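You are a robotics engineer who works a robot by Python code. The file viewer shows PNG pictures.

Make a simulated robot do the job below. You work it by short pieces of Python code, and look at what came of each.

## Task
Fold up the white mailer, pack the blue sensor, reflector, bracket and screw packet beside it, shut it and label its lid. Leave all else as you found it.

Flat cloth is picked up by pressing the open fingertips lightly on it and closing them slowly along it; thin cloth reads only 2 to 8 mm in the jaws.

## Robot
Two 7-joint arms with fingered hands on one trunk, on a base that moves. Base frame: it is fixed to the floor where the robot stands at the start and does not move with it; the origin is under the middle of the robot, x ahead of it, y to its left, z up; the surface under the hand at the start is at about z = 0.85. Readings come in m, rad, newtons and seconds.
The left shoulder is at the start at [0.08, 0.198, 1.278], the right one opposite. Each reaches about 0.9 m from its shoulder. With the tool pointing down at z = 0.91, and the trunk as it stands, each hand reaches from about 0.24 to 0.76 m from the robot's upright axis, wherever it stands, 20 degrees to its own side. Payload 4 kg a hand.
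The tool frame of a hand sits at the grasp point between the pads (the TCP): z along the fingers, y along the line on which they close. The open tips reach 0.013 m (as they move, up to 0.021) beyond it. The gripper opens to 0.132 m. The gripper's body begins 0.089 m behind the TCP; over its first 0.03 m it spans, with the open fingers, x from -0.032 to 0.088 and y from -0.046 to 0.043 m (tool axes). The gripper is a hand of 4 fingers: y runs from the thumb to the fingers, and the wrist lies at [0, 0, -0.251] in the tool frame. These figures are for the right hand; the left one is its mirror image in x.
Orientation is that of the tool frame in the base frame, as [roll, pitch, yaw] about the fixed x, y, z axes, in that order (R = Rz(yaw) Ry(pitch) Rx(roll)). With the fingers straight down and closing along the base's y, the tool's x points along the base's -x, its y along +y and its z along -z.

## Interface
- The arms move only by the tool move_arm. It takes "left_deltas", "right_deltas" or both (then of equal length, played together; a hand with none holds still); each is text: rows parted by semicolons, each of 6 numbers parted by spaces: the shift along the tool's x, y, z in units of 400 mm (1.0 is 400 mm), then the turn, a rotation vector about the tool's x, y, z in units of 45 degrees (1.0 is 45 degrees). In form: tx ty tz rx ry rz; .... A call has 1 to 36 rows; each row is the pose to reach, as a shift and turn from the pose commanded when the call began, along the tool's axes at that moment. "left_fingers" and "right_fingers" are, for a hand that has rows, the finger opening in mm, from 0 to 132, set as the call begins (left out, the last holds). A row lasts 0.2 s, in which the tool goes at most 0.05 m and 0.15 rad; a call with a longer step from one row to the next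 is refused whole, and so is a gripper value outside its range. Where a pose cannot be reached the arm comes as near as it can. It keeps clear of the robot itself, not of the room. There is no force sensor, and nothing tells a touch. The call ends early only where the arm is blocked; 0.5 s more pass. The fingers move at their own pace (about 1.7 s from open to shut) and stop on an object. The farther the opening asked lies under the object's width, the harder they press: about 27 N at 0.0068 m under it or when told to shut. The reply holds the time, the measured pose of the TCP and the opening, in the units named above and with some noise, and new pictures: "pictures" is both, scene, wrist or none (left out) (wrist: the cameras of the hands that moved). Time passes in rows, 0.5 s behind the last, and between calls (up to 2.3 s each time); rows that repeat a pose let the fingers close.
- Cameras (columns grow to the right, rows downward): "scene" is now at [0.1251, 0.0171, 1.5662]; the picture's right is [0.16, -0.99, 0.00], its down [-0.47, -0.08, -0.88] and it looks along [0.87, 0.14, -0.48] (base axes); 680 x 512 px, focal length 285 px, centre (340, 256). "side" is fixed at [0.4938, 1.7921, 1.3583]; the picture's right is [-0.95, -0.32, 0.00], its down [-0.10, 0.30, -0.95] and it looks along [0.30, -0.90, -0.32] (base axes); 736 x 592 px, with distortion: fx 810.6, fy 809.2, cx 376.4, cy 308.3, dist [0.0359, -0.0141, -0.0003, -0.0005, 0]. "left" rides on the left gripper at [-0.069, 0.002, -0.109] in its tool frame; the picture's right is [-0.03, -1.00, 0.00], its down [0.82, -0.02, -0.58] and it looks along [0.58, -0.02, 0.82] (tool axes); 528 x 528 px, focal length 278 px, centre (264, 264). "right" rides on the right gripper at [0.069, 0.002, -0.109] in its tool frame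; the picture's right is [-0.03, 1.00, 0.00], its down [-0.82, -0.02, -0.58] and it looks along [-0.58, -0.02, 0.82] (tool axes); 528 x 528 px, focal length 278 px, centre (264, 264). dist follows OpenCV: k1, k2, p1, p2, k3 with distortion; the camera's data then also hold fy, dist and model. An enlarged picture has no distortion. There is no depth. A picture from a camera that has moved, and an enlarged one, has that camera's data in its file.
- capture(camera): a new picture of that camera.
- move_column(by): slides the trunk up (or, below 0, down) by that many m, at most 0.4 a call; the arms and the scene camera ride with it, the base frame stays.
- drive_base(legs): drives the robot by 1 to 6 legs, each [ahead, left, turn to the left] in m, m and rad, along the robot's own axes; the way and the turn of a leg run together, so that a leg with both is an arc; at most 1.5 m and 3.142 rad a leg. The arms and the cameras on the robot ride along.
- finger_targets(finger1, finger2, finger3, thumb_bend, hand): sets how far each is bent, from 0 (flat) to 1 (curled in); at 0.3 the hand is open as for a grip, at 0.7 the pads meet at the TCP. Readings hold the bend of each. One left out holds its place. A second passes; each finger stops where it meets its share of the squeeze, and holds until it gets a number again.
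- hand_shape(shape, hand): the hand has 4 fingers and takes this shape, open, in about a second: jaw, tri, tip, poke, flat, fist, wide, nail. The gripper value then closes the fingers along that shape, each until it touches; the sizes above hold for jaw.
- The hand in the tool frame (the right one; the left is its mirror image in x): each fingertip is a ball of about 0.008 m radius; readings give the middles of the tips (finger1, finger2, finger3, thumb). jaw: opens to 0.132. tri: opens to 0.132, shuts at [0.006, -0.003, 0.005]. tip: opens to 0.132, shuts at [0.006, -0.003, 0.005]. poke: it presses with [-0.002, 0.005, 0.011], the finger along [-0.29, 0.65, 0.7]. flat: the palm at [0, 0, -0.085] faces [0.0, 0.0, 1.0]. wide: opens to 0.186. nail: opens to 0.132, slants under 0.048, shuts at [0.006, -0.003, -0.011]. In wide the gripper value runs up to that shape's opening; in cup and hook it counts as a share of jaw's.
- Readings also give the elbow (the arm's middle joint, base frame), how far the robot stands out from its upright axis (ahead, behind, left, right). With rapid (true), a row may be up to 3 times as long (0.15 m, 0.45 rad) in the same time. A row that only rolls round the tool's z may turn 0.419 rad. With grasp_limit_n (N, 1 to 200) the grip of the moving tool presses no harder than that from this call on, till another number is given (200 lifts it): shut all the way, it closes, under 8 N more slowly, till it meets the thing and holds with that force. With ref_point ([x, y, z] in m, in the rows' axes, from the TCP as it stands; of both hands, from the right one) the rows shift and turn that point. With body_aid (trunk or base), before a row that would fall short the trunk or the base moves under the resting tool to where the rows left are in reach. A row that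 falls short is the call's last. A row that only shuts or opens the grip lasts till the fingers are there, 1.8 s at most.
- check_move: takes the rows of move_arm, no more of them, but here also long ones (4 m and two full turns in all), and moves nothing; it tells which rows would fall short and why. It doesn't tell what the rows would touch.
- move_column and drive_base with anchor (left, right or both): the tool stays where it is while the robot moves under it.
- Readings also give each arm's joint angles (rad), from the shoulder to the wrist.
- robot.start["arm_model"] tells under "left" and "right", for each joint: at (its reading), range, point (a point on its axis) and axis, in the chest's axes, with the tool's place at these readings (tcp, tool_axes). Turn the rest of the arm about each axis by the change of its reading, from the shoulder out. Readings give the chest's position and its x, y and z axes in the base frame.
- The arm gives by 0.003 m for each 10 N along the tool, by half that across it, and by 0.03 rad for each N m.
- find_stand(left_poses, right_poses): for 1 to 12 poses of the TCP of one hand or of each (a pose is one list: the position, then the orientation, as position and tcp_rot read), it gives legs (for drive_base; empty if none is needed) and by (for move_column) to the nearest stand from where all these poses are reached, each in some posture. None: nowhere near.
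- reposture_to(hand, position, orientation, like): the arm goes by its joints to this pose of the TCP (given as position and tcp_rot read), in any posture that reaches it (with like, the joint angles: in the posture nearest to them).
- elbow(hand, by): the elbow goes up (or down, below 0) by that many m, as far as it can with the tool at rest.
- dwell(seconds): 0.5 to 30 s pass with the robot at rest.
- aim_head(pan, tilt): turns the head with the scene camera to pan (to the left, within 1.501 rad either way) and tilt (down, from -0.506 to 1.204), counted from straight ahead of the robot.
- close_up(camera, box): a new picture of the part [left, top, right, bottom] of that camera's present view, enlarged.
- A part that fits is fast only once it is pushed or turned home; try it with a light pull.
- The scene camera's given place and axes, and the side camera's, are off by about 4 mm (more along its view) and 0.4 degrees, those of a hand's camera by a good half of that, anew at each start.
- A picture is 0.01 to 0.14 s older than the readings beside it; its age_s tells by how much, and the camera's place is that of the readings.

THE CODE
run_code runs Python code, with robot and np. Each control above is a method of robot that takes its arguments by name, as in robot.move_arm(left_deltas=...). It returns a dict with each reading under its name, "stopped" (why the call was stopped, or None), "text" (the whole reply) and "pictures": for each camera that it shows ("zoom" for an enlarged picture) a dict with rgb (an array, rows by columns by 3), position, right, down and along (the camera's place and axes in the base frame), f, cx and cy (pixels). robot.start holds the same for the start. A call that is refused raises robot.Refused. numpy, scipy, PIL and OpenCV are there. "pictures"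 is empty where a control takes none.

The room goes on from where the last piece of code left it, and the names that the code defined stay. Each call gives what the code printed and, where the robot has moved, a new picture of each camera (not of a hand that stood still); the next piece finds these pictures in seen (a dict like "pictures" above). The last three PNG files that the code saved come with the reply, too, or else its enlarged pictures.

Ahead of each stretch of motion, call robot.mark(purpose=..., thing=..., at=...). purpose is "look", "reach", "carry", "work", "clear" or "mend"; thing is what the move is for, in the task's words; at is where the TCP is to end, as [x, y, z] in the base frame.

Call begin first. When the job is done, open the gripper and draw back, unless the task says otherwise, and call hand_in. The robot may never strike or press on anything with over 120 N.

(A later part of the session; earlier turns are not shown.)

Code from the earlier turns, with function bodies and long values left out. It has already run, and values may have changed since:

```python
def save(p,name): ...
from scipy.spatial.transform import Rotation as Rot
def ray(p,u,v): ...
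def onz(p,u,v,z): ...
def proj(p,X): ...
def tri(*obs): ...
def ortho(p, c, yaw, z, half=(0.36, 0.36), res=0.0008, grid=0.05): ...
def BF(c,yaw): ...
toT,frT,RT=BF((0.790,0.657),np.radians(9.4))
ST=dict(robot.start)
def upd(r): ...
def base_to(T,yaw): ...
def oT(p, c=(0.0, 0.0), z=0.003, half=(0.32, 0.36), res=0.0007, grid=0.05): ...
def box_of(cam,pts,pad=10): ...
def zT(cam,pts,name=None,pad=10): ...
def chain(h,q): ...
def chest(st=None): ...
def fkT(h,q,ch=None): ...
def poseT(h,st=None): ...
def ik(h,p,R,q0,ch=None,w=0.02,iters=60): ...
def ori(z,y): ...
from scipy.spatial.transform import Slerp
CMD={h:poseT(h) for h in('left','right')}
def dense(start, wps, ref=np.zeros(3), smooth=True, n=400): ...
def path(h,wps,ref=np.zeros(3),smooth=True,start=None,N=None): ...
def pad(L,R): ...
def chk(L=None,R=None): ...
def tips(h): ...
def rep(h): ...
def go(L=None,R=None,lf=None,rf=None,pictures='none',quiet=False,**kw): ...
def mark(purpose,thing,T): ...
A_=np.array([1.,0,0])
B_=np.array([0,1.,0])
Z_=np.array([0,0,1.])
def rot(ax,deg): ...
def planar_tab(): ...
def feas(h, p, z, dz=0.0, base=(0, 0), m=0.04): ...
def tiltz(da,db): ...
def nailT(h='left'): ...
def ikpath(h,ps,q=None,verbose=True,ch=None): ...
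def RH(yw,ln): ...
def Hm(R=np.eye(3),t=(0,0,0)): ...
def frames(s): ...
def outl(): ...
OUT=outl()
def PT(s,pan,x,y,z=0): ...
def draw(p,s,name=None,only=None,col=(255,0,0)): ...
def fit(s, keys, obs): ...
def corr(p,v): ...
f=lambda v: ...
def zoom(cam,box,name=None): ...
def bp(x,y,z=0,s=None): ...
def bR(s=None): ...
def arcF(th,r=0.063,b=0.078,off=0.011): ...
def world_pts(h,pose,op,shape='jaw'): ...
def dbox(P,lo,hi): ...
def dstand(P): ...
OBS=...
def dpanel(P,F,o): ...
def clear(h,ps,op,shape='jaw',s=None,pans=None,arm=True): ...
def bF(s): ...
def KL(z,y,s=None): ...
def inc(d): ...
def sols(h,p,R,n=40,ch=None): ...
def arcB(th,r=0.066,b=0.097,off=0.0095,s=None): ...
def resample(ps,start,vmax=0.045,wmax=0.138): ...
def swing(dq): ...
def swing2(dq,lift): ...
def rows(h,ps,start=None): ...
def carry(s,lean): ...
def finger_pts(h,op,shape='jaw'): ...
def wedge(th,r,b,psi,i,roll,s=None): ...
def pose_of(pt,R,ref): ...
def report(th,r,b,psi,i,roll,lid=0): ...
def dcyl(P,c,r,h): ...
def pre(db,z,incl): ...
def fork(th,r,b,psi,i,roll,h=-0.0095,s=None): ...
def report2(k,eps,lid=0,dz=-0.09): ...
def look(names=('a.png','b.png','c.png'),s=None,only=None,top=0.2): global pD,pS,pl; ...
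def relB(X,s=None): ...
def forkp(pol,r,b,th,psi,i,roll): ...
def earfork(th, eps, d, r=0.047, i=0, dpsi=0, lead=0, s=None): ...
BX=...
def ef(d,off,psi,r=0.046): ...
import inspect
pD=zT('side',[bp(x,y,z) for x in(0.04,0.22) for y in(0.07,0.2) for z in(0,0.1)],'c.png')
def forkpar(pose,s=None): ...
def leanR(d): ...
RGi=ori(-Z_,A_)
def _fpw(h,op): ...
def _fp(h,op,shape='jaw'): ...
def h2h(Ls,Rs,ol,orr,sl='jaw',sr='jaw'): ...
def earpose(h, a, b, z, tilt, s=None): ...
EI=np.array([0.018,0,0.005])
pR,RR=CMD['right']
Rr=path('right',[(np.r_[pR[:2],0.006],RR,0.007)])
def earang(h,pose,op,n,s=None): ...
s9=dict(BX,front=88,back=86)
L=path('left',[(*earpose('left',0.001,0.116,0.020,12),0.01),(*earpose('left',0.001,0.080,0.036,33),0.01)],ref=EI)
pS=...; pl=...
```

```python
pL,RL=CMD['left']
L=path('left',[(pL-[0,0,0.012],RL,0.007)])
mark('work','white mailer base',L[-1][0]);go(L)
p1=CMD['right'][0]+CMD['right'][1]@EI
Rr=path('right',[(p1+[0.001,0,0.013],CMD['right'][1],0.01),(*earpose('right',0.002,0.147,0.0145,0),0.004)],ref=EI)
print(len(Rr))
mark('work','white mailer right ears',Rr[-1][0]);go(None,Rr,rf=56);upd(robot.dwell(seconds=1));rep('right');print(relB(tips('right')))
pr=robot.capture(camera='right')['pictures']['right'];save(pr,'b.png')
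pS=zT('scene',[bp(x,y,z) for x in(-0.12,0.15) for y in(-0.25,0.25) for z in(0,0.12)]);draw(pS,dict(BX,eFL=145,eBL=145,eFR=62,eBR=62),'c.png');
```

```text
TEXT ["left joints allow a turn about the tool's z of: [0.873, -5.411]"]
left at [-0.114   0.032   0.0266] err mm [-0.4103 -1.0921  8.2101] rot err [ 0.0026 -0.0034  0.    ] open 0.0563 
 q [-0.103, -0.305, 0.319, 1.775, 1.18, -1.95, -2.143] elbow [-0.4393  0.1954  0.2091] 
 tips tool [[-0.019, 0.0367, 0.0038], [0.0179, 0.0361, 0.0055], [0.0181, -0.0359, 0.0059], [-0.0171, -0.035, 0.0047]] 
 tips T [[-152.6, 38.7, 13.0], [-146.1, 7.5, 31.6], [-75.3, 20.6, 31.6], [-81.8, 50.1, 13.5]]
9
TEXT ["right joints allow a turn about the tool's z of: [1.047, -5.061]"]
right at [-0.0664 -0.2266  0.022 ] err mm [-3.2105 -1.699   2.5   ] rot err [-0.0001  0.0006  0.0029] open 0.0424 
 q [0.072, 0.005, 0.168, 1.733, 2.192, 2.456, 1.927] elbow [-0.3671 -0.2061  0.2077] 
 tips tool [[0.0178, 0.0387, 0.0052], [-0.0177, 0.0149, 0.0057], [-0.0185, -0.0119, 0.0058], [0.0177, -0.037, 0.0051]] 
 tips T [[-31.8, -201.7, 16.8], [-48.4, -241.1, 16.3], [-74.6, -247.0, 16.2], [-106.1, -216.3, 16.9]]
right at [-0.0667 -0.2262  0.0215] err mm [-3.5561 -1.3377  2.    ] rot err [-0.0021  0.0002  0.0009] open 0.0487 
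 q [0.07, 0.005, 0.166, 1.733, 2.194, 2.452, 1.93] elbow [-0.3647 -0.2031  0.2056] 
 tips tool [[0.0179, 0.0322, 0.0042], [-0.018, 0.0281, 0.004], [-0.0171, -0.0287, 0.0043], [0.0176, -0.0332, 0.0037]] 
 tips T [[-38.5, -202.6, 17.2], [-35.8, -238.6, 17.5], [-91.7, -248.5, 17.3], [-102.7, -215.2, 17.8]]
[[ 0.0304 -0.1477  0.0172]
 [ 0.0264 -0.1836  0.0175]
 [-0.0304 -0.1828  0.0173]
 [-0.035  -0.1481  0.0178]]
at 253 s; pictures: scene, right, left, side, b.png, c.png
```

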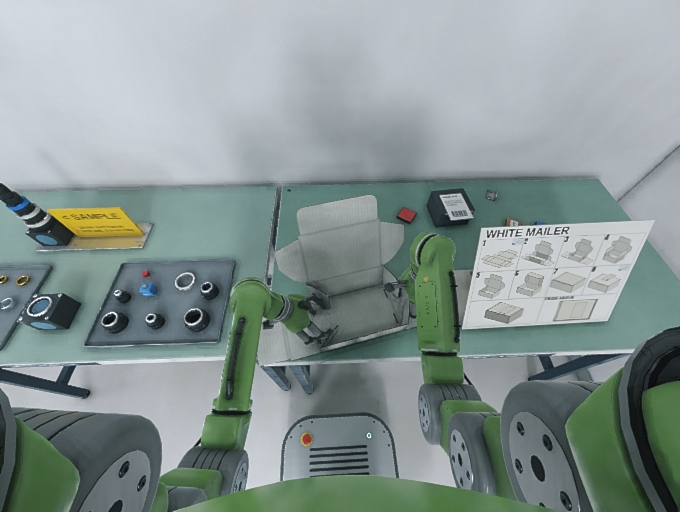

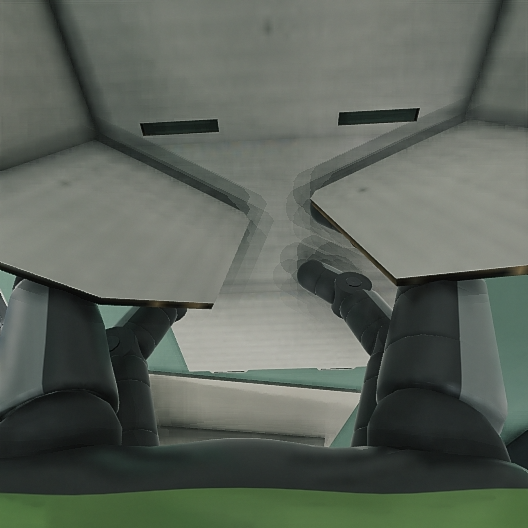

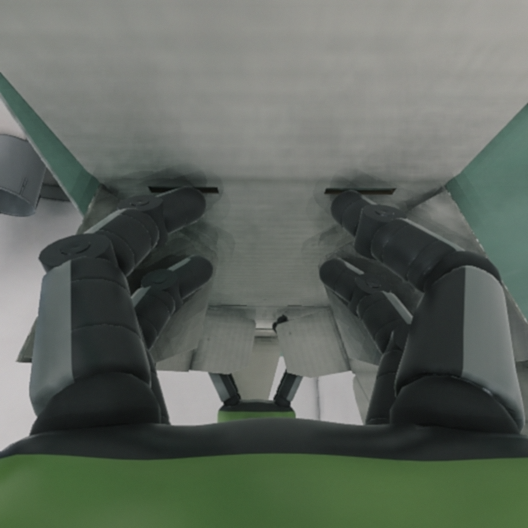

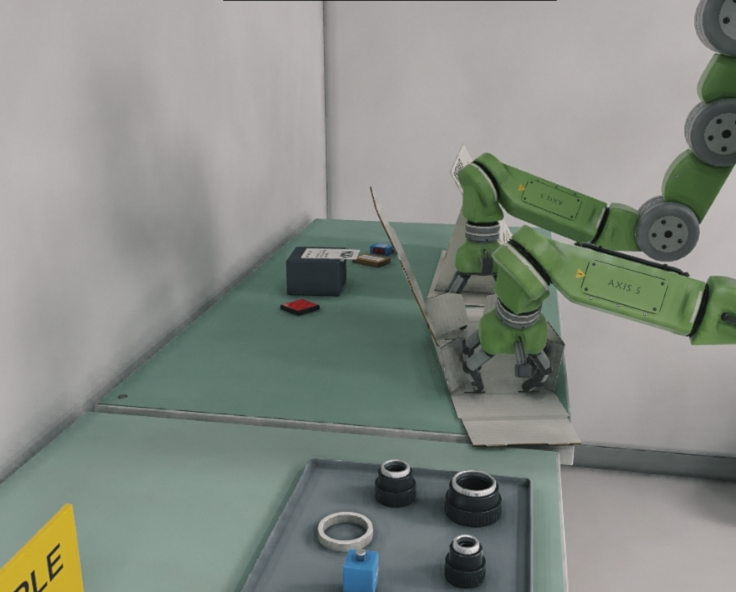

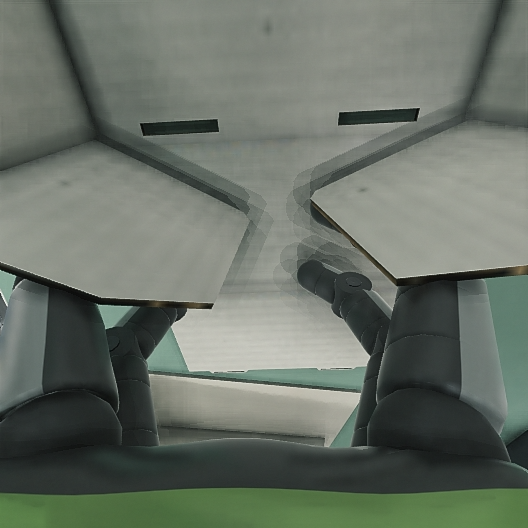

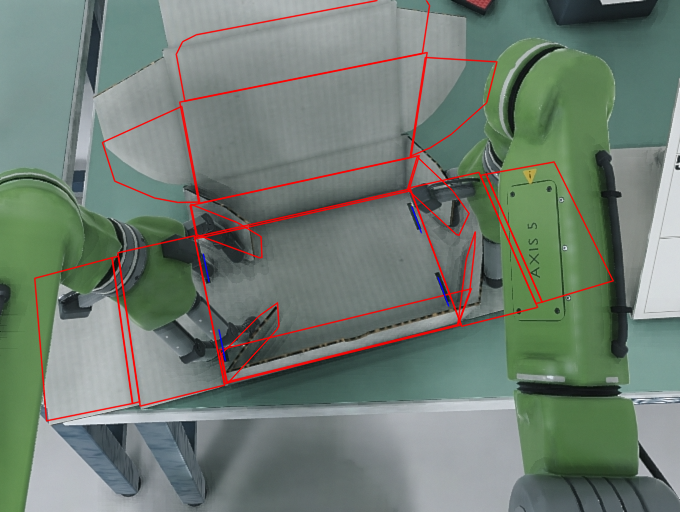

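```python
for s9 in(dict(BX,front=78,back=66),dict(BX,front=70,back=57)):
 for op in(0.052,0.07):
  for a,b,z,t in((0.004,0.115,0.022,10),(0.006,0.082,0.036,25),(0.006,0.074,0.036,25)):
    ps=pose_of(*earpose('right',a,b,z,t),EI);P,rr=world_pts('right',ps,op)
    print(op,b,z,t,earang('right',ps,op,'eFR',s9),earang('right',ps,op,'eBR',s9),'floor',round((P[:,2]-rr).min()-0.003,3),[round((dpanel(P,frames(s9)[k],OUT[k])-rr).min()*1000) for k in('front','back','lid','fR')])
Rr=path('right',[(*earpose('right',0.006,0.116,0.020,10),0.01),(*earpose('right',0.008,0.076,0.033,25),0.01)],ref=EI)
clear('right',Rr,0.066,s=dict(BX,front=75,back=62),pans=['front','back','lid','fR','base','oR']);h2h([CMD['left']],Rr,0.056,0.066);chk(None,Rr)
```

```text
0.052 0.115 0.022 10 (99, 'd 0.049 h 0.010 sph 11') (101, 'd 0.043 h 0.003 sph 11') floor 0.005 [26, 30, 37, 38]
0.052 0.082 0.036 25 (129, 'd 0.063 h 0.024 sph 11') (133, 'd 0.057 h 0.017 sph 11') floor 0.01 [28, 28, 33, 34]
0.052 0.074 0.036 25 (135, 'd 0.056 h 0.045 sph 8') (139, 'd 0.062 h 0.017 sph 11') floor 0.01 [28, 27, 33, 35]
0.07 0.115 0.022 10 (103, 'd 0.040 h 0.012 sph 11') (105, 'd 0.034 h 0.007 sph 11') floor 0.005 [23, 23, 35, 35]
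0.07 0.082 0.036 25 (135, 'd 0.045 h 0.047 sph 8') (139, 'd 0.051 h 0.020 sph 11') floor 0.01 [26, 21, 31, 31]
0.07 0.074 0.036 25 (141, 'd 0.049 h 0.047 sph 8') (145, 'd 0.056 h 0.020 sph 11') floor 0.01 [25, 20, 31, 32]
0.052 0.115 0.022 10 (99, 'd 0.050 h 0.003 sph 11') (101, 'd 0.043 h 0.004 sph 10') floor 0.005 [34, 34, 48, 49]
0.052 0.082 0.036 25 (127, 'd 0.066 h 0.016 sph 11') (131, 'd 0.059 h 0.009 sph 11') floor 0.01 [37, 31, 45, 46]
0.052 0.074 0.036 25 (133, 'd 0.070 h 0.016 sph 11') (137, 'd 0.064 h 0.009 sph 11') floor 0.01 [35, 30, 45, 46]
0.07 0.115 0.022 10 (101, 'd 0.042 h 0.006 sph 11') (103, 'd 0.035 h 0.001 sph 11') floor 0.005 [28, 26, 45, 46]
0.07 0.082 0.036 25 (133, 'd 0.058 h 0.019 sph 11') (137, 'd 0.053 h 0.014 sph 11') floor 0.01 [30, 24, 43, 44]
0.07 0.074 0.036 25 (137, 'd 0.063 h 0.019 sph 11') (143, 'd 0.058 h 0.014 sph 11') floor 0.01 [29, 24, 43, 44]
right ik err 0.0 {'table': '6@2', 'front': '29@2', 'back': '20@7', 'base': '5@6', 'oR': '3@2'}
hand to hand 140 @ 7
8 rows: every row is in reach
right fingertips at the last pose, as now bent (base frame): [[0.768, 0.519, 0.885], [0.775, 0.487, 0.87], [0.723, 0.468, 0.87], [0.707, 0.497, 0.885]]
at 253 s; pictures: scene, side
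```

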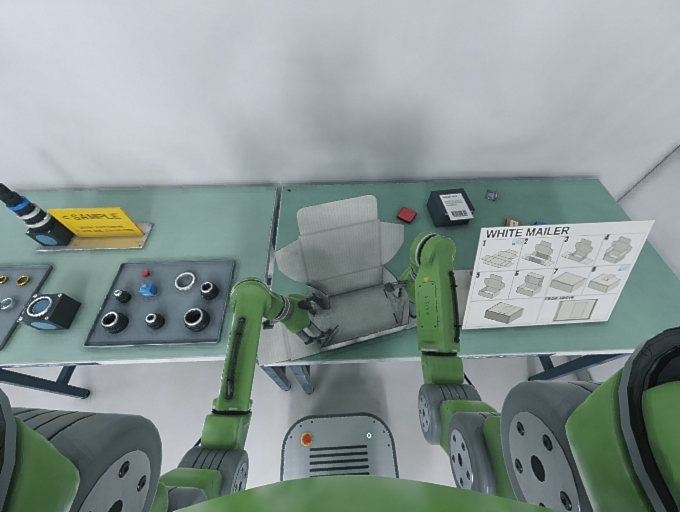

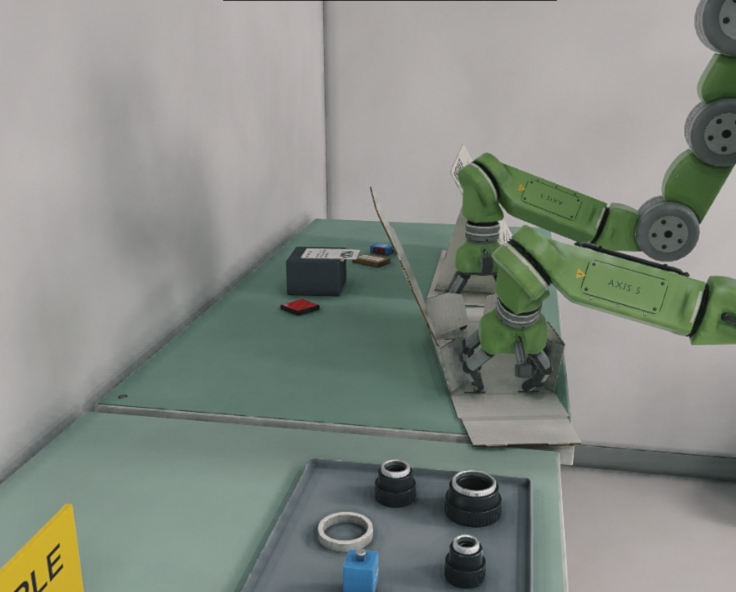

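```python
Rr=path('right',[(*earpose('right',0.005,0.116,0.019,10),0.01),(*earpose('right',0.007,0.073,0.031,25),0.01)],ref=EI)
mark('work','white mailer right ears',Rr[-1][0]);go(None,Rr,rf=70);upd(robot.dwell(seconds=8));rep('right');rep('left');print(relB(tips('right')))
pr=robot.capture(camera='right')['pictures']['right'];save(pr,'b.png')
pS=zT('scene',[bp(x,y,z) for x in(-0.12,0.15) for y in(-0.25,0.25) for z in(0,0.12)]);BX.update(eFL=132,eBL=132,eFR=138,eBR=140,front=76,back=63);draw(pS,BX,'c.png');
```

```text
TEXT ["right joints allow a turn about the tool's z of: [1.047, -4.887]"]
right at [-0.0742 -0.1551  0.0287] err mm [-2.105  -3.3618  0.7756] rot err [ 0.0002  0.0024 -0.001 ] open 0.0691 
 q [0.154, 0.066, 0.131, 1.649, 2.538, 2.581, 1.899] elbow [-0.3512 -0.2125  0.2065] 
 tips tool [[0.0177, 0.0432, 0.0053], [-0.0177, 0.0415, 0.0051], [-0.0179, -0.0424, 0.0048], [0.0173, -0.0427, 0.005]] 
 tips T [[-35.2, -129.0, 31.3], [-30.9, -160.9, 16.5], [-113.2, -176.9, 16.9], [-119.5, -145.6, 31.6]]
right at [-0.074  -0.1549  0.0287] err mm [-1.875  -3.1972  0.7756] rot err [ 0.0002  0.0024 -0.001 ] open 0.0699 
 q [0.154, 0.066, 0.131, 1.649, 2.538, 2.581, 1.901] elbow [-0.3512 -0.2125  0.2065] 
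 tips tool [[0.0178, 0.0428, 0.0055], [-0.0177, 0.0415, 0.0051], [-0.0179, -0.0424, 0.0048], [0.0174, -0.0433, 0.0054]] 
 tips T [[-35.4, -128.8, 31.1], [-30.7, -160.8, 16.5], [-113.0, -176.8, 16.9], [-119.9, -145.3, 31.3]]
left at [-0.1122  0.0323  0.0258] err mm [ 1.3648 -0.7778  7.4101] rot err [ 0.0092 -0.0056  0.0042] open 0.055 
 q [-0.105, -0.311, 0.321, 1.78, 1.171, -1.946, -2.143] elbow [-0.4432  0.1963  0.203 ] 
 tips tool [[-0.0182, 0.0357, 0.0046], [0.0179, 0.0361, 0.0055], [0.0177, -0.0354, 0.0052], [-0.0179, -0.0365, 0.0065]] 
 tips T [[-149.6, 38.1, 11.9], [-144.2, 7.6, 30.5], [-74.1, 21.7, 31.2], [-78.5, 50.7, 11.0]]
[[ 0.0474 -0.0758  0.0311]
 [ 0.046  -0.1081  0.0165]
 [-0.0379 -0.1084  0.0169]
 [-0.0387 -0.0761  0.0313]]
at 264 s; pictures: scene, right, side, b.png, c.png
```

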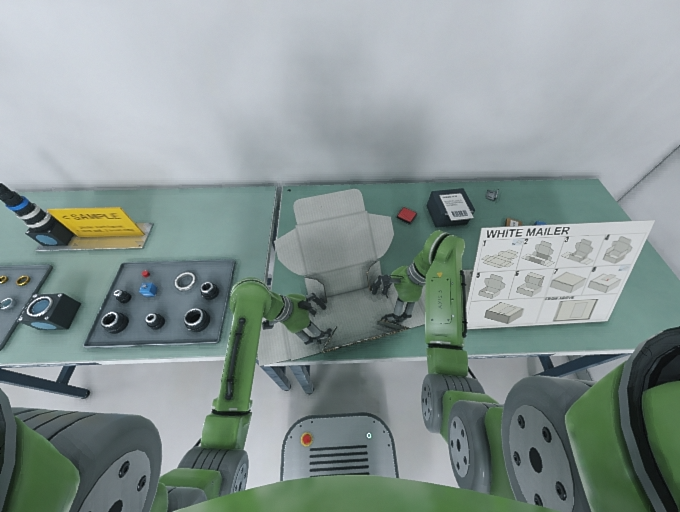

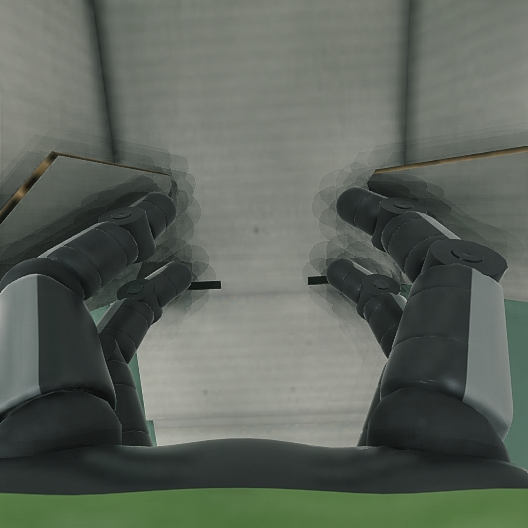

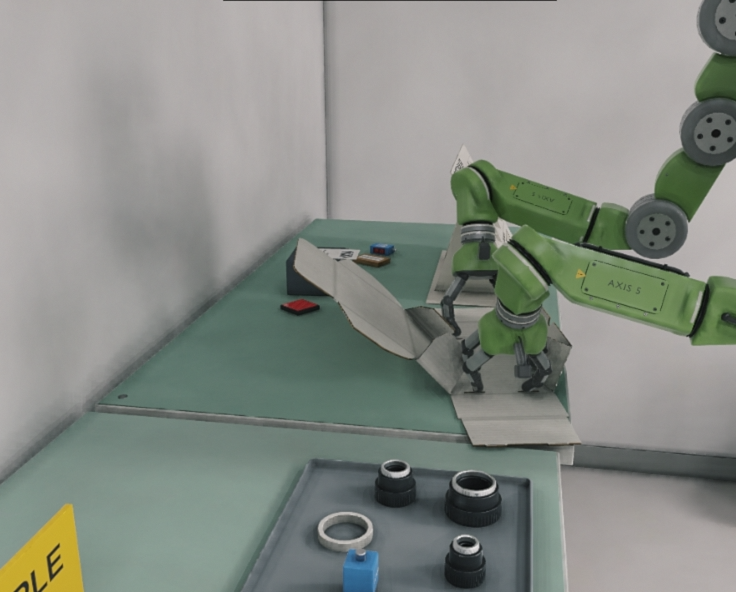

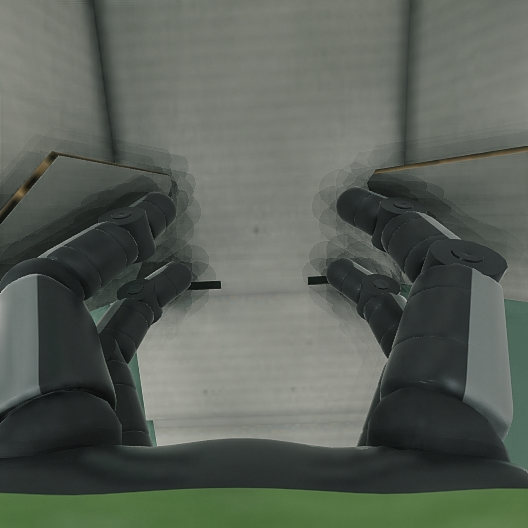

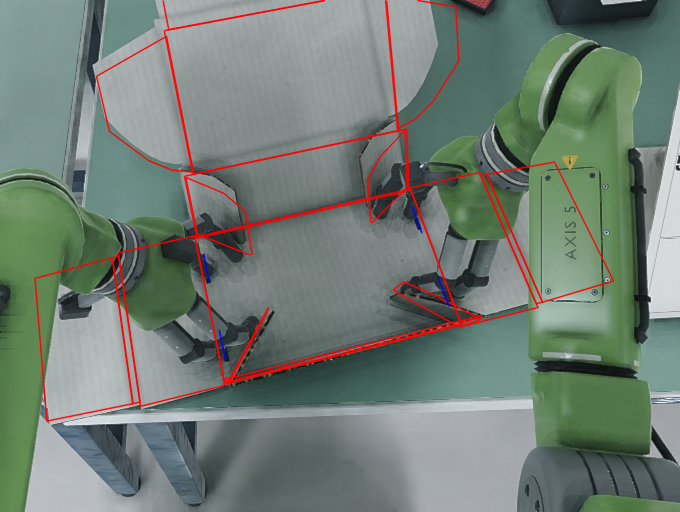

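```python
def sidepose(h,U,io,w,a,s=None,yw=0):
    # U: (b,z) of the upper/inner tips' middle; io: inclination below horizontal, pointing inward; w: distance of the tip centres
    s=s or BX;g=1 if h=='left' else -1;t=np.radians(io)
    z=np.array([0,-g*np.cos(t),-np.sin(t)]);y=np.array([0,-g*np.sin(t),np.cos(t)])
    R=bR(s)@rot(Z_,g*yw)@ori(z,y);return (bp(a,g*U[0],U[1],s)-R@np.array([0,w/2,0.005]),R)
def arcU(al,r=0.143):t=np.radians(al);return (0.117+r*np.cos(t)+0.0095*np.sin(t),0.0015+r*np.sin(t)-0.0095*np.cos(t))
def rollU(ph,d=0.058):t=np.radians(ph);return (0.113-d*np.sin(t)+0.0095*np.cos(t),0.0805+d*np.cos(t)+0.0095*np.sin(t))
sT=dict(BX,a=-0.15,b=-0.063,yaw=14,front=87,back=65,eFL=75,eBL=75,eFR=72,eBR=72)
def sidekeys(h,s,io0=14,yw=10):
    w=0.08
    return [sidepose(h,(0.31,-0.02),io0,w,-0.052,s,yw),sidepose(h,(0.268,-0.012),io0,w,-0.052,s,yw),sidepose(h,arcU(22),io0,w,-0.052,s,yw),sidepose(h,arcU(48),io0,w,-0.05,s,yw),sidepose(h,arcU(70,0.141),10,w,-0.025,s,yw/2),sidepose(h,arcU(89,0.139),8,w,0,s),
      sidepose(h,rollU(25),17,w,0,s),sidepose(h,rollU(50),38,w,0,s),sidepose(h,rollU(75),55,w,0,s),sidepose(h,rollU(100,0.06),72,w,0,s),sidepose(h,(0.049,0.047),90,w,0,s)]
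KS=sidekeys('left',sT)
for k in KS:print(relB(k[0]+k[1]@[0,0.04,0.005],sT).round(3),relB(k[0]+k[1]@[0,-0.04,0.005],sT).round(3),'wrist',(k[0]-0.251*k[1][:,2]).round(3))
c,C=chest()
for db in((0,0,0),(-0.1,0,0),(-0.15,0.05,0),(-0.1,0.1,0),(0,0,-0.08),(-0.1,0,-0.08)):
    ch=(c+RT@np.array(db,float),C);S=[q for q in sols('left',*KS[0],ch=ch) if q[5]<0]
    if not S:print(db,'none');continue
    Q=ikpath('left',resample(KS[1:],KS[0],0.02),S[0],False,ch);print(db,Q[:,7].max().round(4),'min',Q[:,:7].min(0).round(2),'max',Q[:,:7].max(0).round(2))
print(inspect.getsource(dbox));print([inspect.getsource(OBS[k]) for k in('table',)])
```

```text
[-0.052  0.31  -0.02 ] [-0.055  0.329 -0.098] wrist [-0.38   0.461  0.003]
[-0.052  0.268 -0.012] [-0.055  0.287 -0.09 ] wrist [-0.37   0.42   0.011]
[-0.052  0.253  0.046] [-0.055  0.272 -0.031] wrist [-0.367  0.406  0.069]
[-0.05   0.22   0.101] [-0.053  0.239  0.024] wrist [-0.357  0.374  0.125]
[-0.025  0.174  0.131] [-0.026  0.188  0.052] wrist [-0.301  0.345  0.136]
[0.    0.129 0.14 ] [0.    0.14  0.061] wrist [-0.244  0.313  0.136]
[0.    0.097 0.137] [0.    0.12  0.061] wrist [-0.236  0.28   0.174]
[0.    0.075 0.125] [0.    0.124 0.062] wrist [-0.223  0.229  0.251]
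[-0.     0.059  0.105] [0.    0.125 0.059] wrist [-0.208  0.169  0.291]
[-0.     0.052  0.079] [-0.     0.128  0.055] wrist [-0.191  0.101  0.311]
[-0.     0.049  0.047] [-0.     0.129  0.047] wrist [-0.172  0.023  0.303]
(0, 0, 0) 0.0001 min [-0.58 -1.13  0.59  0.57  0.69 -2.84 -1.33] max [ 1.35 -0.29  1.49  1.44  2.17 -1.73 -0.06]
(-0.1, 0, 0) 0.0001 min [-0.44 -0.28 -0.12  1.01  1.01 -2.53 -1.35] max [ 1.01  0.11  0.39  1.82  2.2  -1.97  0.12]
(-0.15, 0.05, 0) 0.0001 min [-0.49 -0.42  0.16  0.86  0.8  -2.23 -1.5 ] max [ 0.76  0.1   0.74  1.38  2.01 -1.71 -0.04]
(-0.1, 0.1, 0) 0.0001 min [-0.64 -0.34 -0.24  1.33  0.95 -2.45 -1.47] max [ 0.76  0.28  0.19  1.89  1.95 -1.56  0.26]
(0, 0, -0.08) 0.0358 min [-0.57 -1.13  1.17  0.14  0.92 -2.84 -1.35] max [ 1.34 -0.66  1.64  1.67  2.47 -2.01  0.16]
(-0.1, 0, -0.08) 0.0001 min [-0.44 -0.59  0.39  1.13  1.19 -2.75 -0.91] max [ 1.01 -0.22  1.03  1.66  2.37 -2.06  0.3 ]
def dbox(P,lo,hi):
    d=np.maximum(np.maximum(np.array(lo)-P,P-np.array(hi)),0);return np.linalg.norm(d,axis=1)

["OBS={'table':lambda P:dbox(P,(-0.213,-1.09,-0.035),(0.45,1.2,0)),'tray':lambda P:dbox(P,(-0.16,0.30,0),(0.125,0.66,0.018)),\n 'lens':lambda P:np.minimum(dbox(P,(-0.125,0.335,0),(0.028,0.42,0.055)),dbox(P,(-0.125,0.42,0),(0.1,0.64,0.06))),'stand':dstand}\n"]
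at 264 s; pictures: none, as the robot has not moved
```

```python
Rb=bR(BX);Rp=Rb@rot(A_,20)@RGi
s9=dict(BX,front=77,back=60,eFR=72,eBR=72)
Rr=path('right',[(*earpose('right',0.004,0.118,0.045,22),0.025),(*earpose('right',-0.005,0.13,0.105,20),0.035),(*earpose('right',-0.06,0.075,0.122,20),0.04),(*earpose('right',-0.084,0.036,0.09,20),0.03),(*earpose('right',-0.084,0.034,0.044,20),0.02)],ref=EI)
print(len(Rr));clear('right',Rr[4:],0.07,s=s9,pans=['front','back','lid','fR','eFR','eBR','eFL']);h2h([CMD['left']],Rr,0.056,0.07)
if 'every row' in chk(None,Rr):
    mark('reach','white mailer front wall',Rr[-1][0]);go(None,Rr);print(relB(tips('right')))
    pr=robot.capture(camera='right')['pictures']['right'];save(pr,'c.png');look(s=s9,top=0.25)
```

```text
11
right ik err 0.0002 {'table': '24@6', 'front': '23@3', 'eFR': '24@0', 'eBR': '28@0'}
hand to hand 100 @ 10
11 rows: every row is in reach
right fingertips at the last pose, as now bent (base frame): [[0.677, 0.531, 0.894], [0.688, 0.499, 0.883], [0.609, 0.47, 0.883], [0.596, 0.502, 0.894]]
TEXT ["right joints allow a turn about the tool's z of: [1.047, -5.236]"]
right at [-0.1712 -0.1325  0.0448] err mm [-2.4512 -1.8079  2.2579] rot err [ 0.0021  0.0048 -0.0035] open 0.0699 
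 q [0.065, -0.62, 0.824, 1.63, 2.553, 2.456, 2.047] elbow [-0.4589 -0.1993  0.2354] 
 tips tool [[0.0173, 0.0437, 0.0049], [-0.0177, 0.0415, 0.0051], [-0.0179, -0.0424, 0.0048], [0.0174, -0.0433, 0.0054]] 
 tips T [[-131.6, -106.8, 46.0], [-127.8, -139.5, 33.7], [-210.2, -155.2, 34.3], [-217.2, -122.6, 45.9]]
[[-0.043  -0.0362  0.046 ]
 [-0.0453 -0.0689  0.0337]
 [-0.1292 -0.0689  0.0343]
 [-0.13   -0.0356  0.0459]]
at 267 s; pictures: scene, right, side, c.png, a.png, b.png
```

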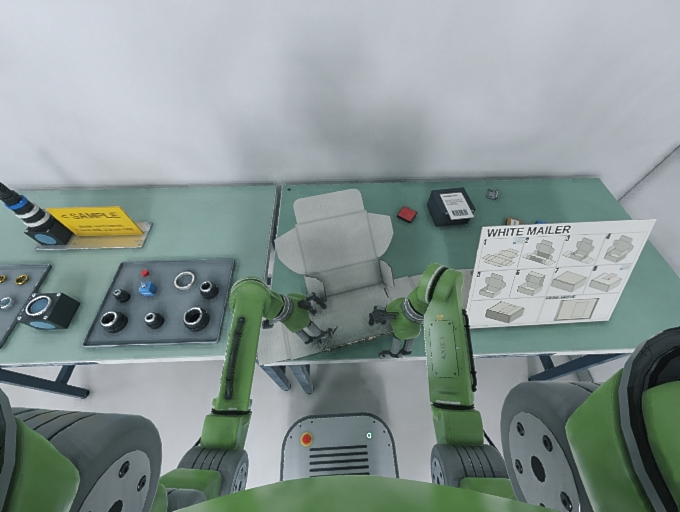

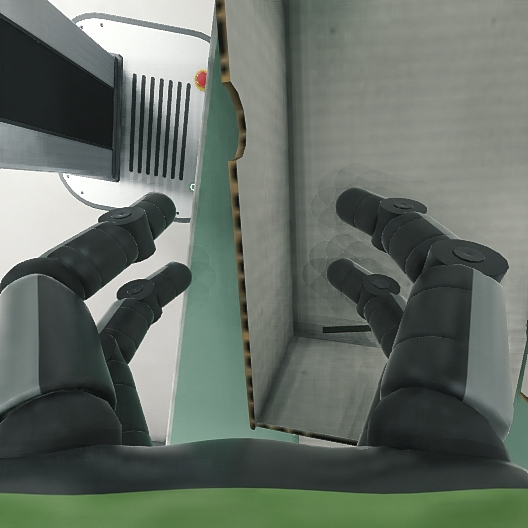

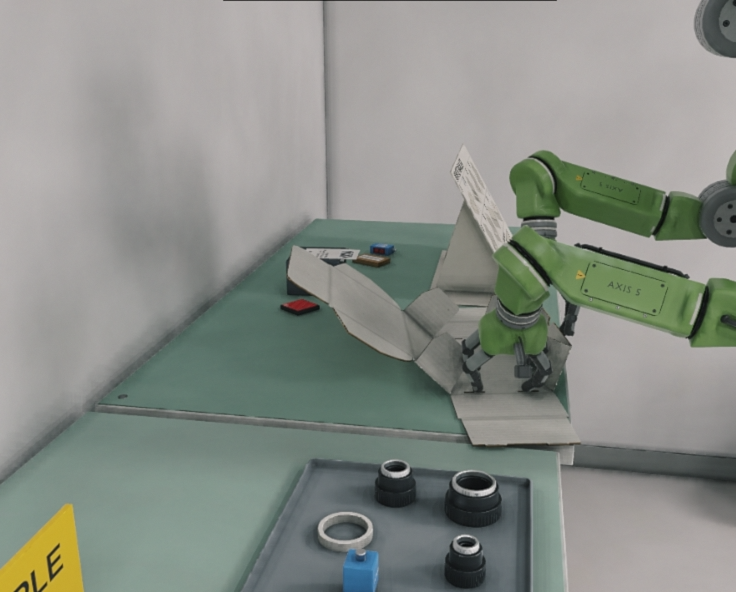

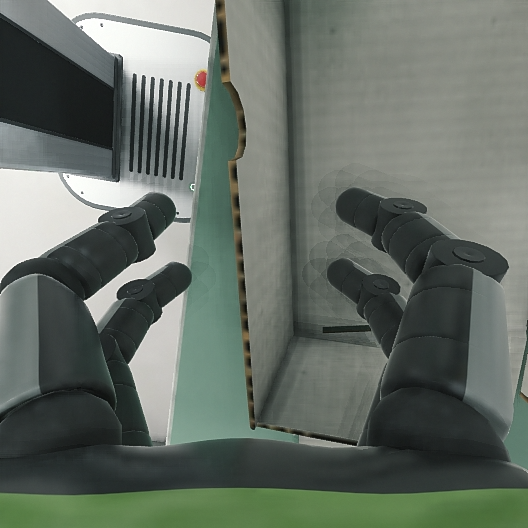

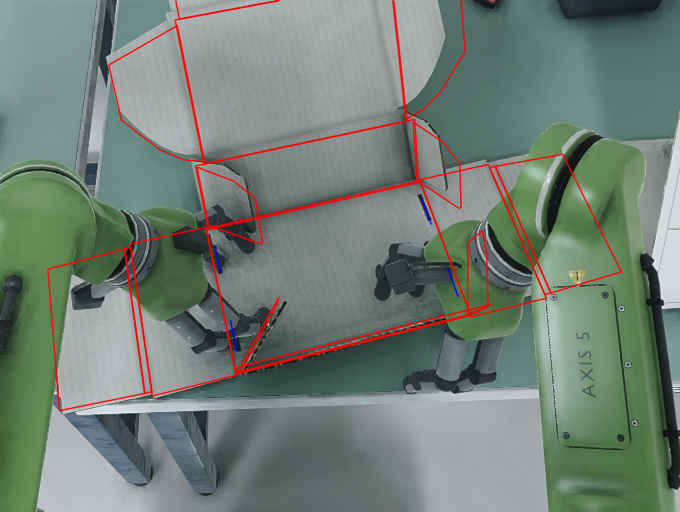

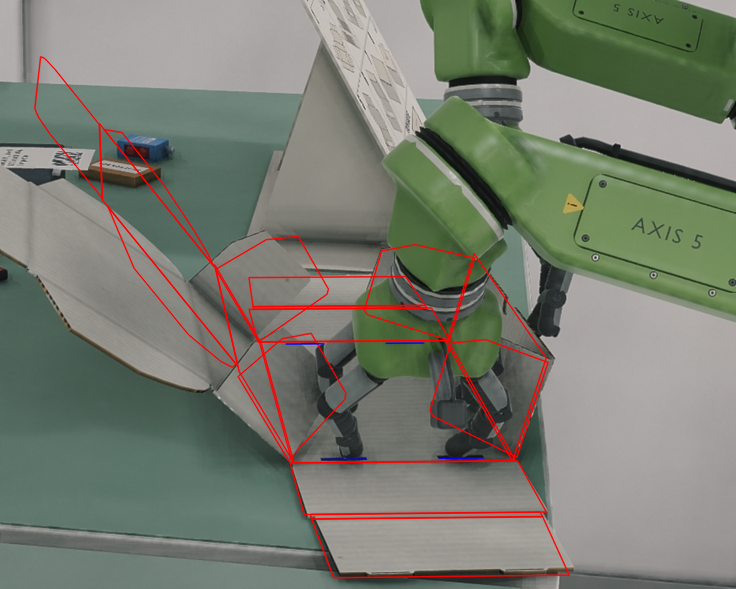

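```python
mark('reach','white mailer front wall',CMD['right'][0]);go(None,[CMD['right']],rf=0,grasp_limit_n=200)
Rh=KS[0][1];R0=CMD['left'][1];sl=Slerp([0,1],Rot.from_matrix([R0,Rh]))
L=path('left',[(*earpose('left',0.001,0.10,0.036,33),0.02),(*earpose('left',-0.003,0.16,0.045,35),0.03),(bp(-0.015,0.235,0.075),sl(0.4).as_matrix(),0.045)],ref=EI)
print(len(L));clear('left',L[3:],0.056,s=dict(BX,back=55,front=78,eFL=75,eBL=75))
if 'every row' in chk(L):
    mark('clear','white mailer left ears',L[-1][0]);go(L,lf=64);rep('right')
    BX.update(back=55,front=78,eFL=75,eBL=75,eFR=80,eBR=80);look(top=0.25);save(pS,'a.png')
    pr=robot.capture(camera='right')['pictures']['right'];draw(pr,BX,'c.png');
```

```text
TEXT ["right joints allow a turn about the tool's z of: [1.047, -5.236]"]
right at [-0.1707 -0.1322  0.0444] err mm [-1.8926 -1.495   1.8579] rot err [ 0.0038  0.0013 -0.0049] open 0.0038 
 q [0.065, -0.62, 0.822, 1.632, 2.557, 2.452, 2.049] elbow [-0.462  -0.199   0.2343] 
 tips tool [[0.0172, 0.0084, 0.0033], [-0.0179, 0.0122, 0.003], [-0.0175, -0.002, 0.0021], [0.0181, -0.006, 0.0038]] 
 tips T [[-165.6, -113.7, 47.2], [-155.8, -145.5, 35.4], [-169.8, -148.0, 36.4], [-179.9, -115.3, 47.1]]
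9
left ik err 0.0002 {'table': '16@0', 'eBL': '30@0', 'oL': '14@0', 'gL': '13@0', 'iL': '13@0'}
9 rows: every row is in reach
left fingertips at the last pose, as now bent (base frame): [[0.56, 0.781, 0.924], [0.587, 0.771, 0.945], [0.632, 0.814, 0.908], [0.604, 0.824, 0.886]]
TEXT ["left joints allow a turn about the tool's z of: [1.571, -1.571]"]
left at [-0.1687  0.1741  0.0694] err mm [-0.5678 -1.6365  2.0501] rot err [ 0.0056 -0.0018 -0.0023] open 0.0642 
 q [0.634, -0.539, 0.794, 1.408, 2.096, -2.787, -1.468] elbow [-0.4396  0.1887  0.2304] 
 tips tool [[-0.0188, 0.0403, 0.0051], [0.0182, 0.0417, 0.0044], [0.0185, -0.0402, 0.0053], [-0.0186, -0.0401, 0.0057]] 
 tips T [[-210.1, 158.2, 75.9], [-185.2, 143.5, 99.1], [-126.8, 181.9, 56.3], [-152.9, 196.2, 34.1]]
right at [-0.1713 -0.132   0.0441] err mm [-2.4682 -1.2983  1.5579] rot err [ 0.0057  0.0016 -0.0059] open 0.0037 
 q [0.068, -0.621, 0.824, 1.632, 2.557, 2.456, 2.047] elbow [-0.4587 -0.1962  0.2352] 
 tips tool [[0.0172, 0.0084, 0.0033], [-0.0187, 0.0111, 0.0033], [-0.0175, -0.002, 0.0021], [0.0176, -0.0053, 0.0028]] 
 tips T [[-166.1, -113.5, 47.0], [-157.4, -146.1, 34.5], [-170.4, -147.8, 36.0], [-179.7, -115.8, 47.6]]
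at 272 s; pictures: scene, right, left, side, b.png, a.png, c.png
```

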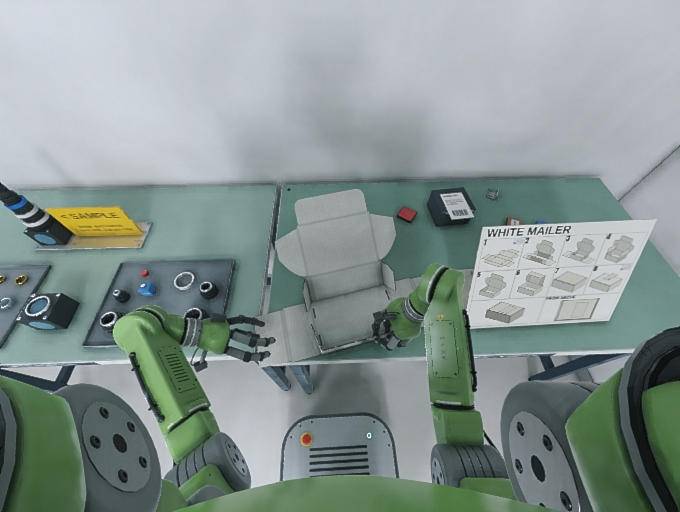

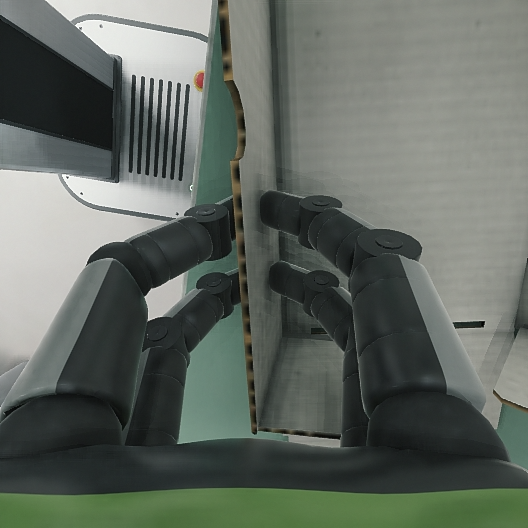

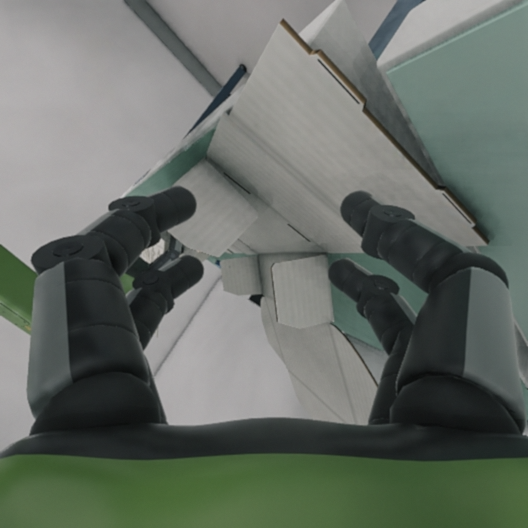

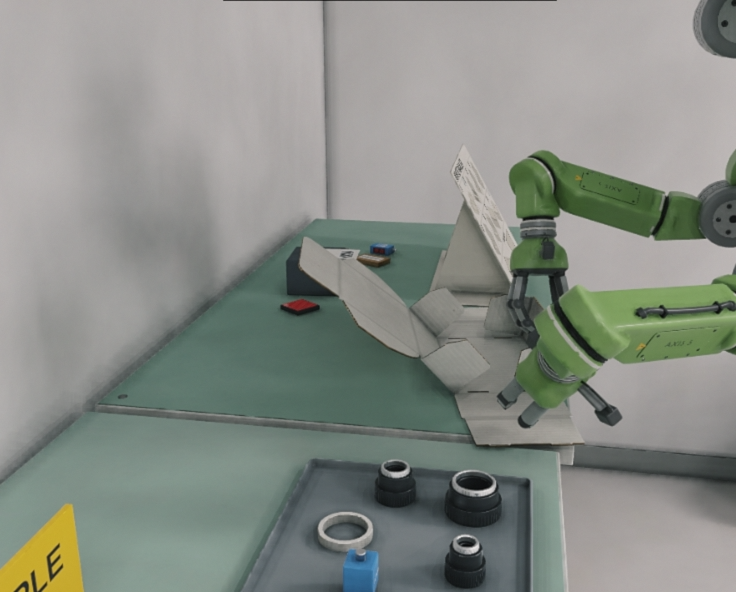

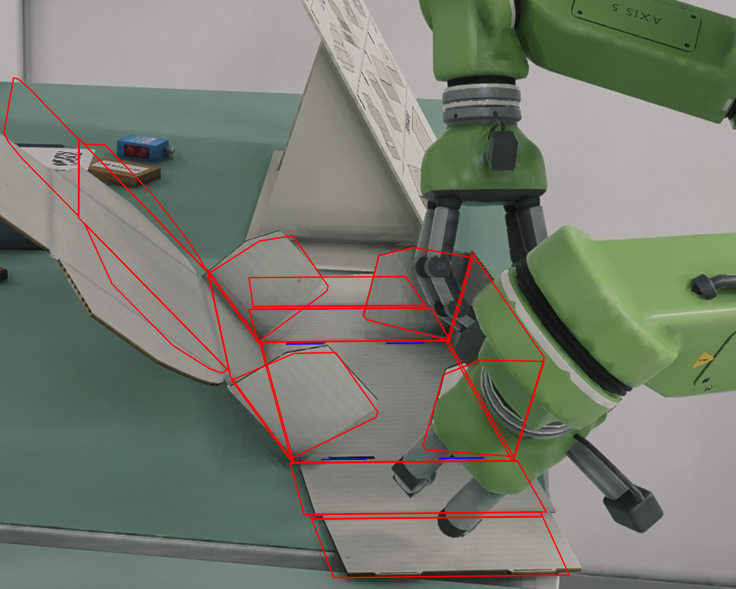

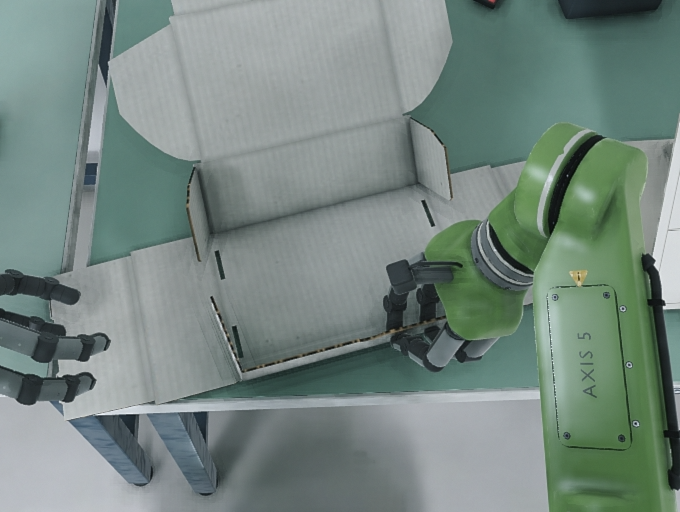

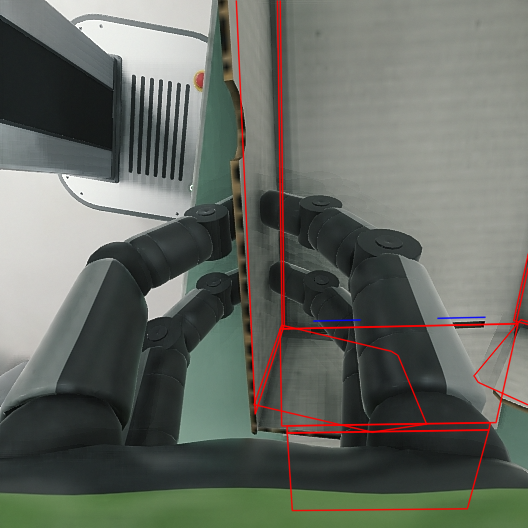

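```python
obs=[(pS,217,251,'base',0.056,0.1118),(pS,223,279,'base',0.025,0.1118),(pS,234,325,'base',-0.025,0.1118),(pS,241,357,'base',-0.056,0.1118),(pS,423,200,'base',0.056,-0.1118),(pS,434,226,'base',0.025,-0.1118),
(pS,65,420,'iL',0.078,0.0705),(pD,581,571,'iL',0.078,0.0705),(pD,339,572,'iL',0.078,-0.0705),(pS,108,64,'fL',0.07,-0.118),(pS,452,35,'fR',0.07,0.062),(pS,404,114,'back',0.0777,-0.1065),(pS,201,161,'back',0.0777,0.1065),(pD,226,385,'back',0.0777,0.115,0),
(pS,446,146,'eBR',0.0723,0.058,0),(pS,451,199,'eBR',0.0723,0.006,0),(pS,188,203,'eBL',0.0723,-0.058,0),(pS,198,262,'eBL',0.0723,-0.006,0),(pD,330,346,'eBL',0.0723,-0.058,0),(pD,378,404,'eBL',0.0723,-0.006,0),(pD,279,230,'eBR',0.0723,0.058,0),
(pS,243,372,'front',0.0777,-0.115,0),(pr,254,432,'front',0.0777,0.115,0),(pS,211,297,'eFL',0.0723,0.058,0),(pD,57,262,'fL',0,-0.143,0),(pD,92,317,'fL',0.07,-0.118,0)]
s=fit(BX,['a','b','yaw','back','front','lid','eFL','eBL','eBR'],obs);BX.update(s)
sT=dict(BX,a=BX['a']-0.065)
KS=sidekeys('left',sT,14,12)
c,C=chest()
for db in((-0.065,0,0),(-0.065,0,0.05)):
    ch=(c+RT@np.array(db,float),C);S=[q for q in sols('left',*KS[0],ch=ch) if q[5]<0]
    Q=ikpath('left',resample(KS[1:],KS[0],0.02),S[0],False,ch);print(db,Q[:,7].max().round(4),'min',Q[:,:7].min(0).round(2),'max',Q[:,:7].max(0).round(2))
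def eargrip(s,th0,tilt0=0,d=0.042,h=0.036):
    # pose rigid with the right back ear: upright (plus tilt0) when the wall is at th0
    F0=frames(dict(s,back=th0))['eBR'];n=F0[:3,2];z=bR(s)@rot(B_,tilt0)@(-Z_);z=z-n*(z@n)
    R0=ori(z,n);p0=(F0@[d,h,0,1])[:3]-R0@[0,0,0.004]
    F=frames(s)['eBR'];M=F@np.linalg.inv(F0);return M[:3,:3]@p0+M[:3,3],M[:3,:3]@R0
for t0 in(0,6):
  for th in(BX['back'],88):
    s9=dict(sT,back=th);ps=eargrip(s9,BX['back'],t0);ch=(c+RT@np.array([-0.065,0,0]),C)
    print(t0,th,relB(ps[0],sT),(bR(sT).T@ps[1]).round(2).tolist(),sols('right',*ps,ch=ch))
    clear('right',[ps],0.002,s=s9,pans=['front','eFR','back','lid','fR','base','oR'],arm=None)
```

```text
{'a': -0.098, 'b': -0.0672, 'yaw': 12.2118, 'back': 48.0744, 'front': 78.6377, 'lid': -10.1835, 'eFL': 79.5007, 'eBL': 76.5227, 'eBR': 82.5163} res mm [1.6 1.9 1.  1.9 2.1 2.5 0.2 0.7 6.  2.2 9.5 2.8 2.2 0.7 1.9 2.5 6.2 2.5 2.1 2.3 1.7 0.8 3.5 0.  2.3 2.3]
(-0.065, 0, 0) 0.0001 min [-0.5  -0.84  0.53  0.62  0.74 -2.6  -1.41] max [ 1.14 -0.22  1.33  1.32  2.16 -1.85 -0.11]
(-0.065, 0, 0.05) 0.0001 min [-0.5  -0.32 -0.19  0.71  0.86 -2.6  -1.71] max [ 1.14  0.25  0.34  1.85  2.2  -1.92  0.01]
0 48.0744168932599 [ 0.0697 -0.1208  0.0601] [[-1.0, -0.1, -0.01], [-0.1, 0.99, 0.09], [-0.0, 0.09, -1.0]] [array([-0.02,  0.51, -0.37,  1.84,  1.22, -2.68, -0.69]), array([-0.02,  0.24,  0.17,  1.55,  2.14,  2.64,  0.22])]
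right ik err None {'back': '19@0'}
0 88 [ 0.0337 -0.1208  0.042 ] [[-0.76, -0.13, 0.63], [-0.1, 0.99, 0.09], [-0.64, 0.0, -0.77]] [array([ 0.13, -0.12, -0.32,  2.26,  0.73, -1.43, -1.66])]
right ik err None {'table': '19@0', 'front': '4@0', 'eFR': '3@0', 'back': '19@0', 'base': '16@0', 'oR': '16@0'}
6 48.0744168932599 [ 0.0701 -0.1208  0.0601] [[-0.99, -0.1, -0.11], [-0.11, 0.99, 0.08], [0.1, 0.09, -0.99]] [array([-0.04,  0.01,  0.88,  0.88,  2.26,  2.44,  0.37]), array([-0.04,  0.27,  0.26,  1.38,  1.27, -2.77, -0.61])]
right ik err None {'back': '18@0'}
6 88 [ 0.034  -0.1208  0.0423] [[-0.83, -0.13, 0.55], [-0.11, 0.99, 0.08], [-0.55, 0.0, -0.83]] [array([ 0.09, -0.07, -0.29,  2.24,  0.73, -1.61, -1.52])]
right ik err None {'table': '20@0', 'front': '9@0', 'eFR': '8@0', 'back': '18@0', 'base': '17@0', 'oR': '17@0'}
at 272 s; pictures: none, as the robot has not moved
```

```python
p=CMD['right'][0]+[-0.065,0,0]
mark('carry','white mailer',p)
x0=np.array(ST['robot x, y, heading']);pr0,pl0=poseT('right'),poseT('left')
r=upd(robot.drive_base(legs=[[-0.065,0,0]]));print(r['stopped'],ST['robot x, y, heading'],x0)
def recmd():
    for h in CMD:
        p,R=poseT(h);CMD[h]=(p+[0.0015,0.0015,-0.002],R)
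recmd();rep('right');rep('left')
d=poseT('right')[0]-pr0[0];print(d)
BX.update(a=BX['a']+d[0],b=BX['b']+d[1]);look(top=0.2)
pr=robot.capture(camera='right')['pictures']['right'];draw(pr,BX,'c.png');
```

```text
None [0.2209, 0.5621, 0.161] [0.2878 0.5733 0.167 ]
right at [-0.2405 -0.1326  0.0454] err mm [-1.5 -1.5  2. ] rot err [0. 0. 0.] open 0.0043 
 q [0.065, -0.621, 0.822, 1.635, 2.555, 2.45, 2.051] elbow [-0.5226 -0.1994  0.2352] 
 tips tool [[0.0172, 0.0084, 0.0033], [-0.0187, 0.0111, 0.0033], [-0.0179, -0.0004, 0.002], [0.0179, -0.0032, 0.0035]] 
 tips T [[-235.4, -114.1, 48.3], [-226.5, -146.7, 35.9], [-237.9, -148.5, 37.3], [-247.0, -115.5, 48.3]]
left at [-0.2374  0.174   0.0698] err mm [-1.5 -1.5  2. ] rot err [0. 0. 0.] open 0.0642 
 q [0.634, -0.541, 0.792, 1.412, 2.094, -2.784, -1.47] elbow [-0.5044  0.1917  0.2329] 
 tips tool [[-0.0188, 0.0403, 0.0051], [0.0182, 0.0417, 0.0044], [0.0185, -0.0402, 0.0053], [-0.0186, -0.0401, 0.0057]] 
 tips T [[-278.7, 158.1, 76.3], [-253.9, 143.5, 99.5], [-195.4, 181.8, 56.8], [-221.4, 196.0, 34.5]]
[-0.0692 -0.0006  0.0013]
at 274 s; pictures: scene, right, left, side, a.png, b.png, c.png
```

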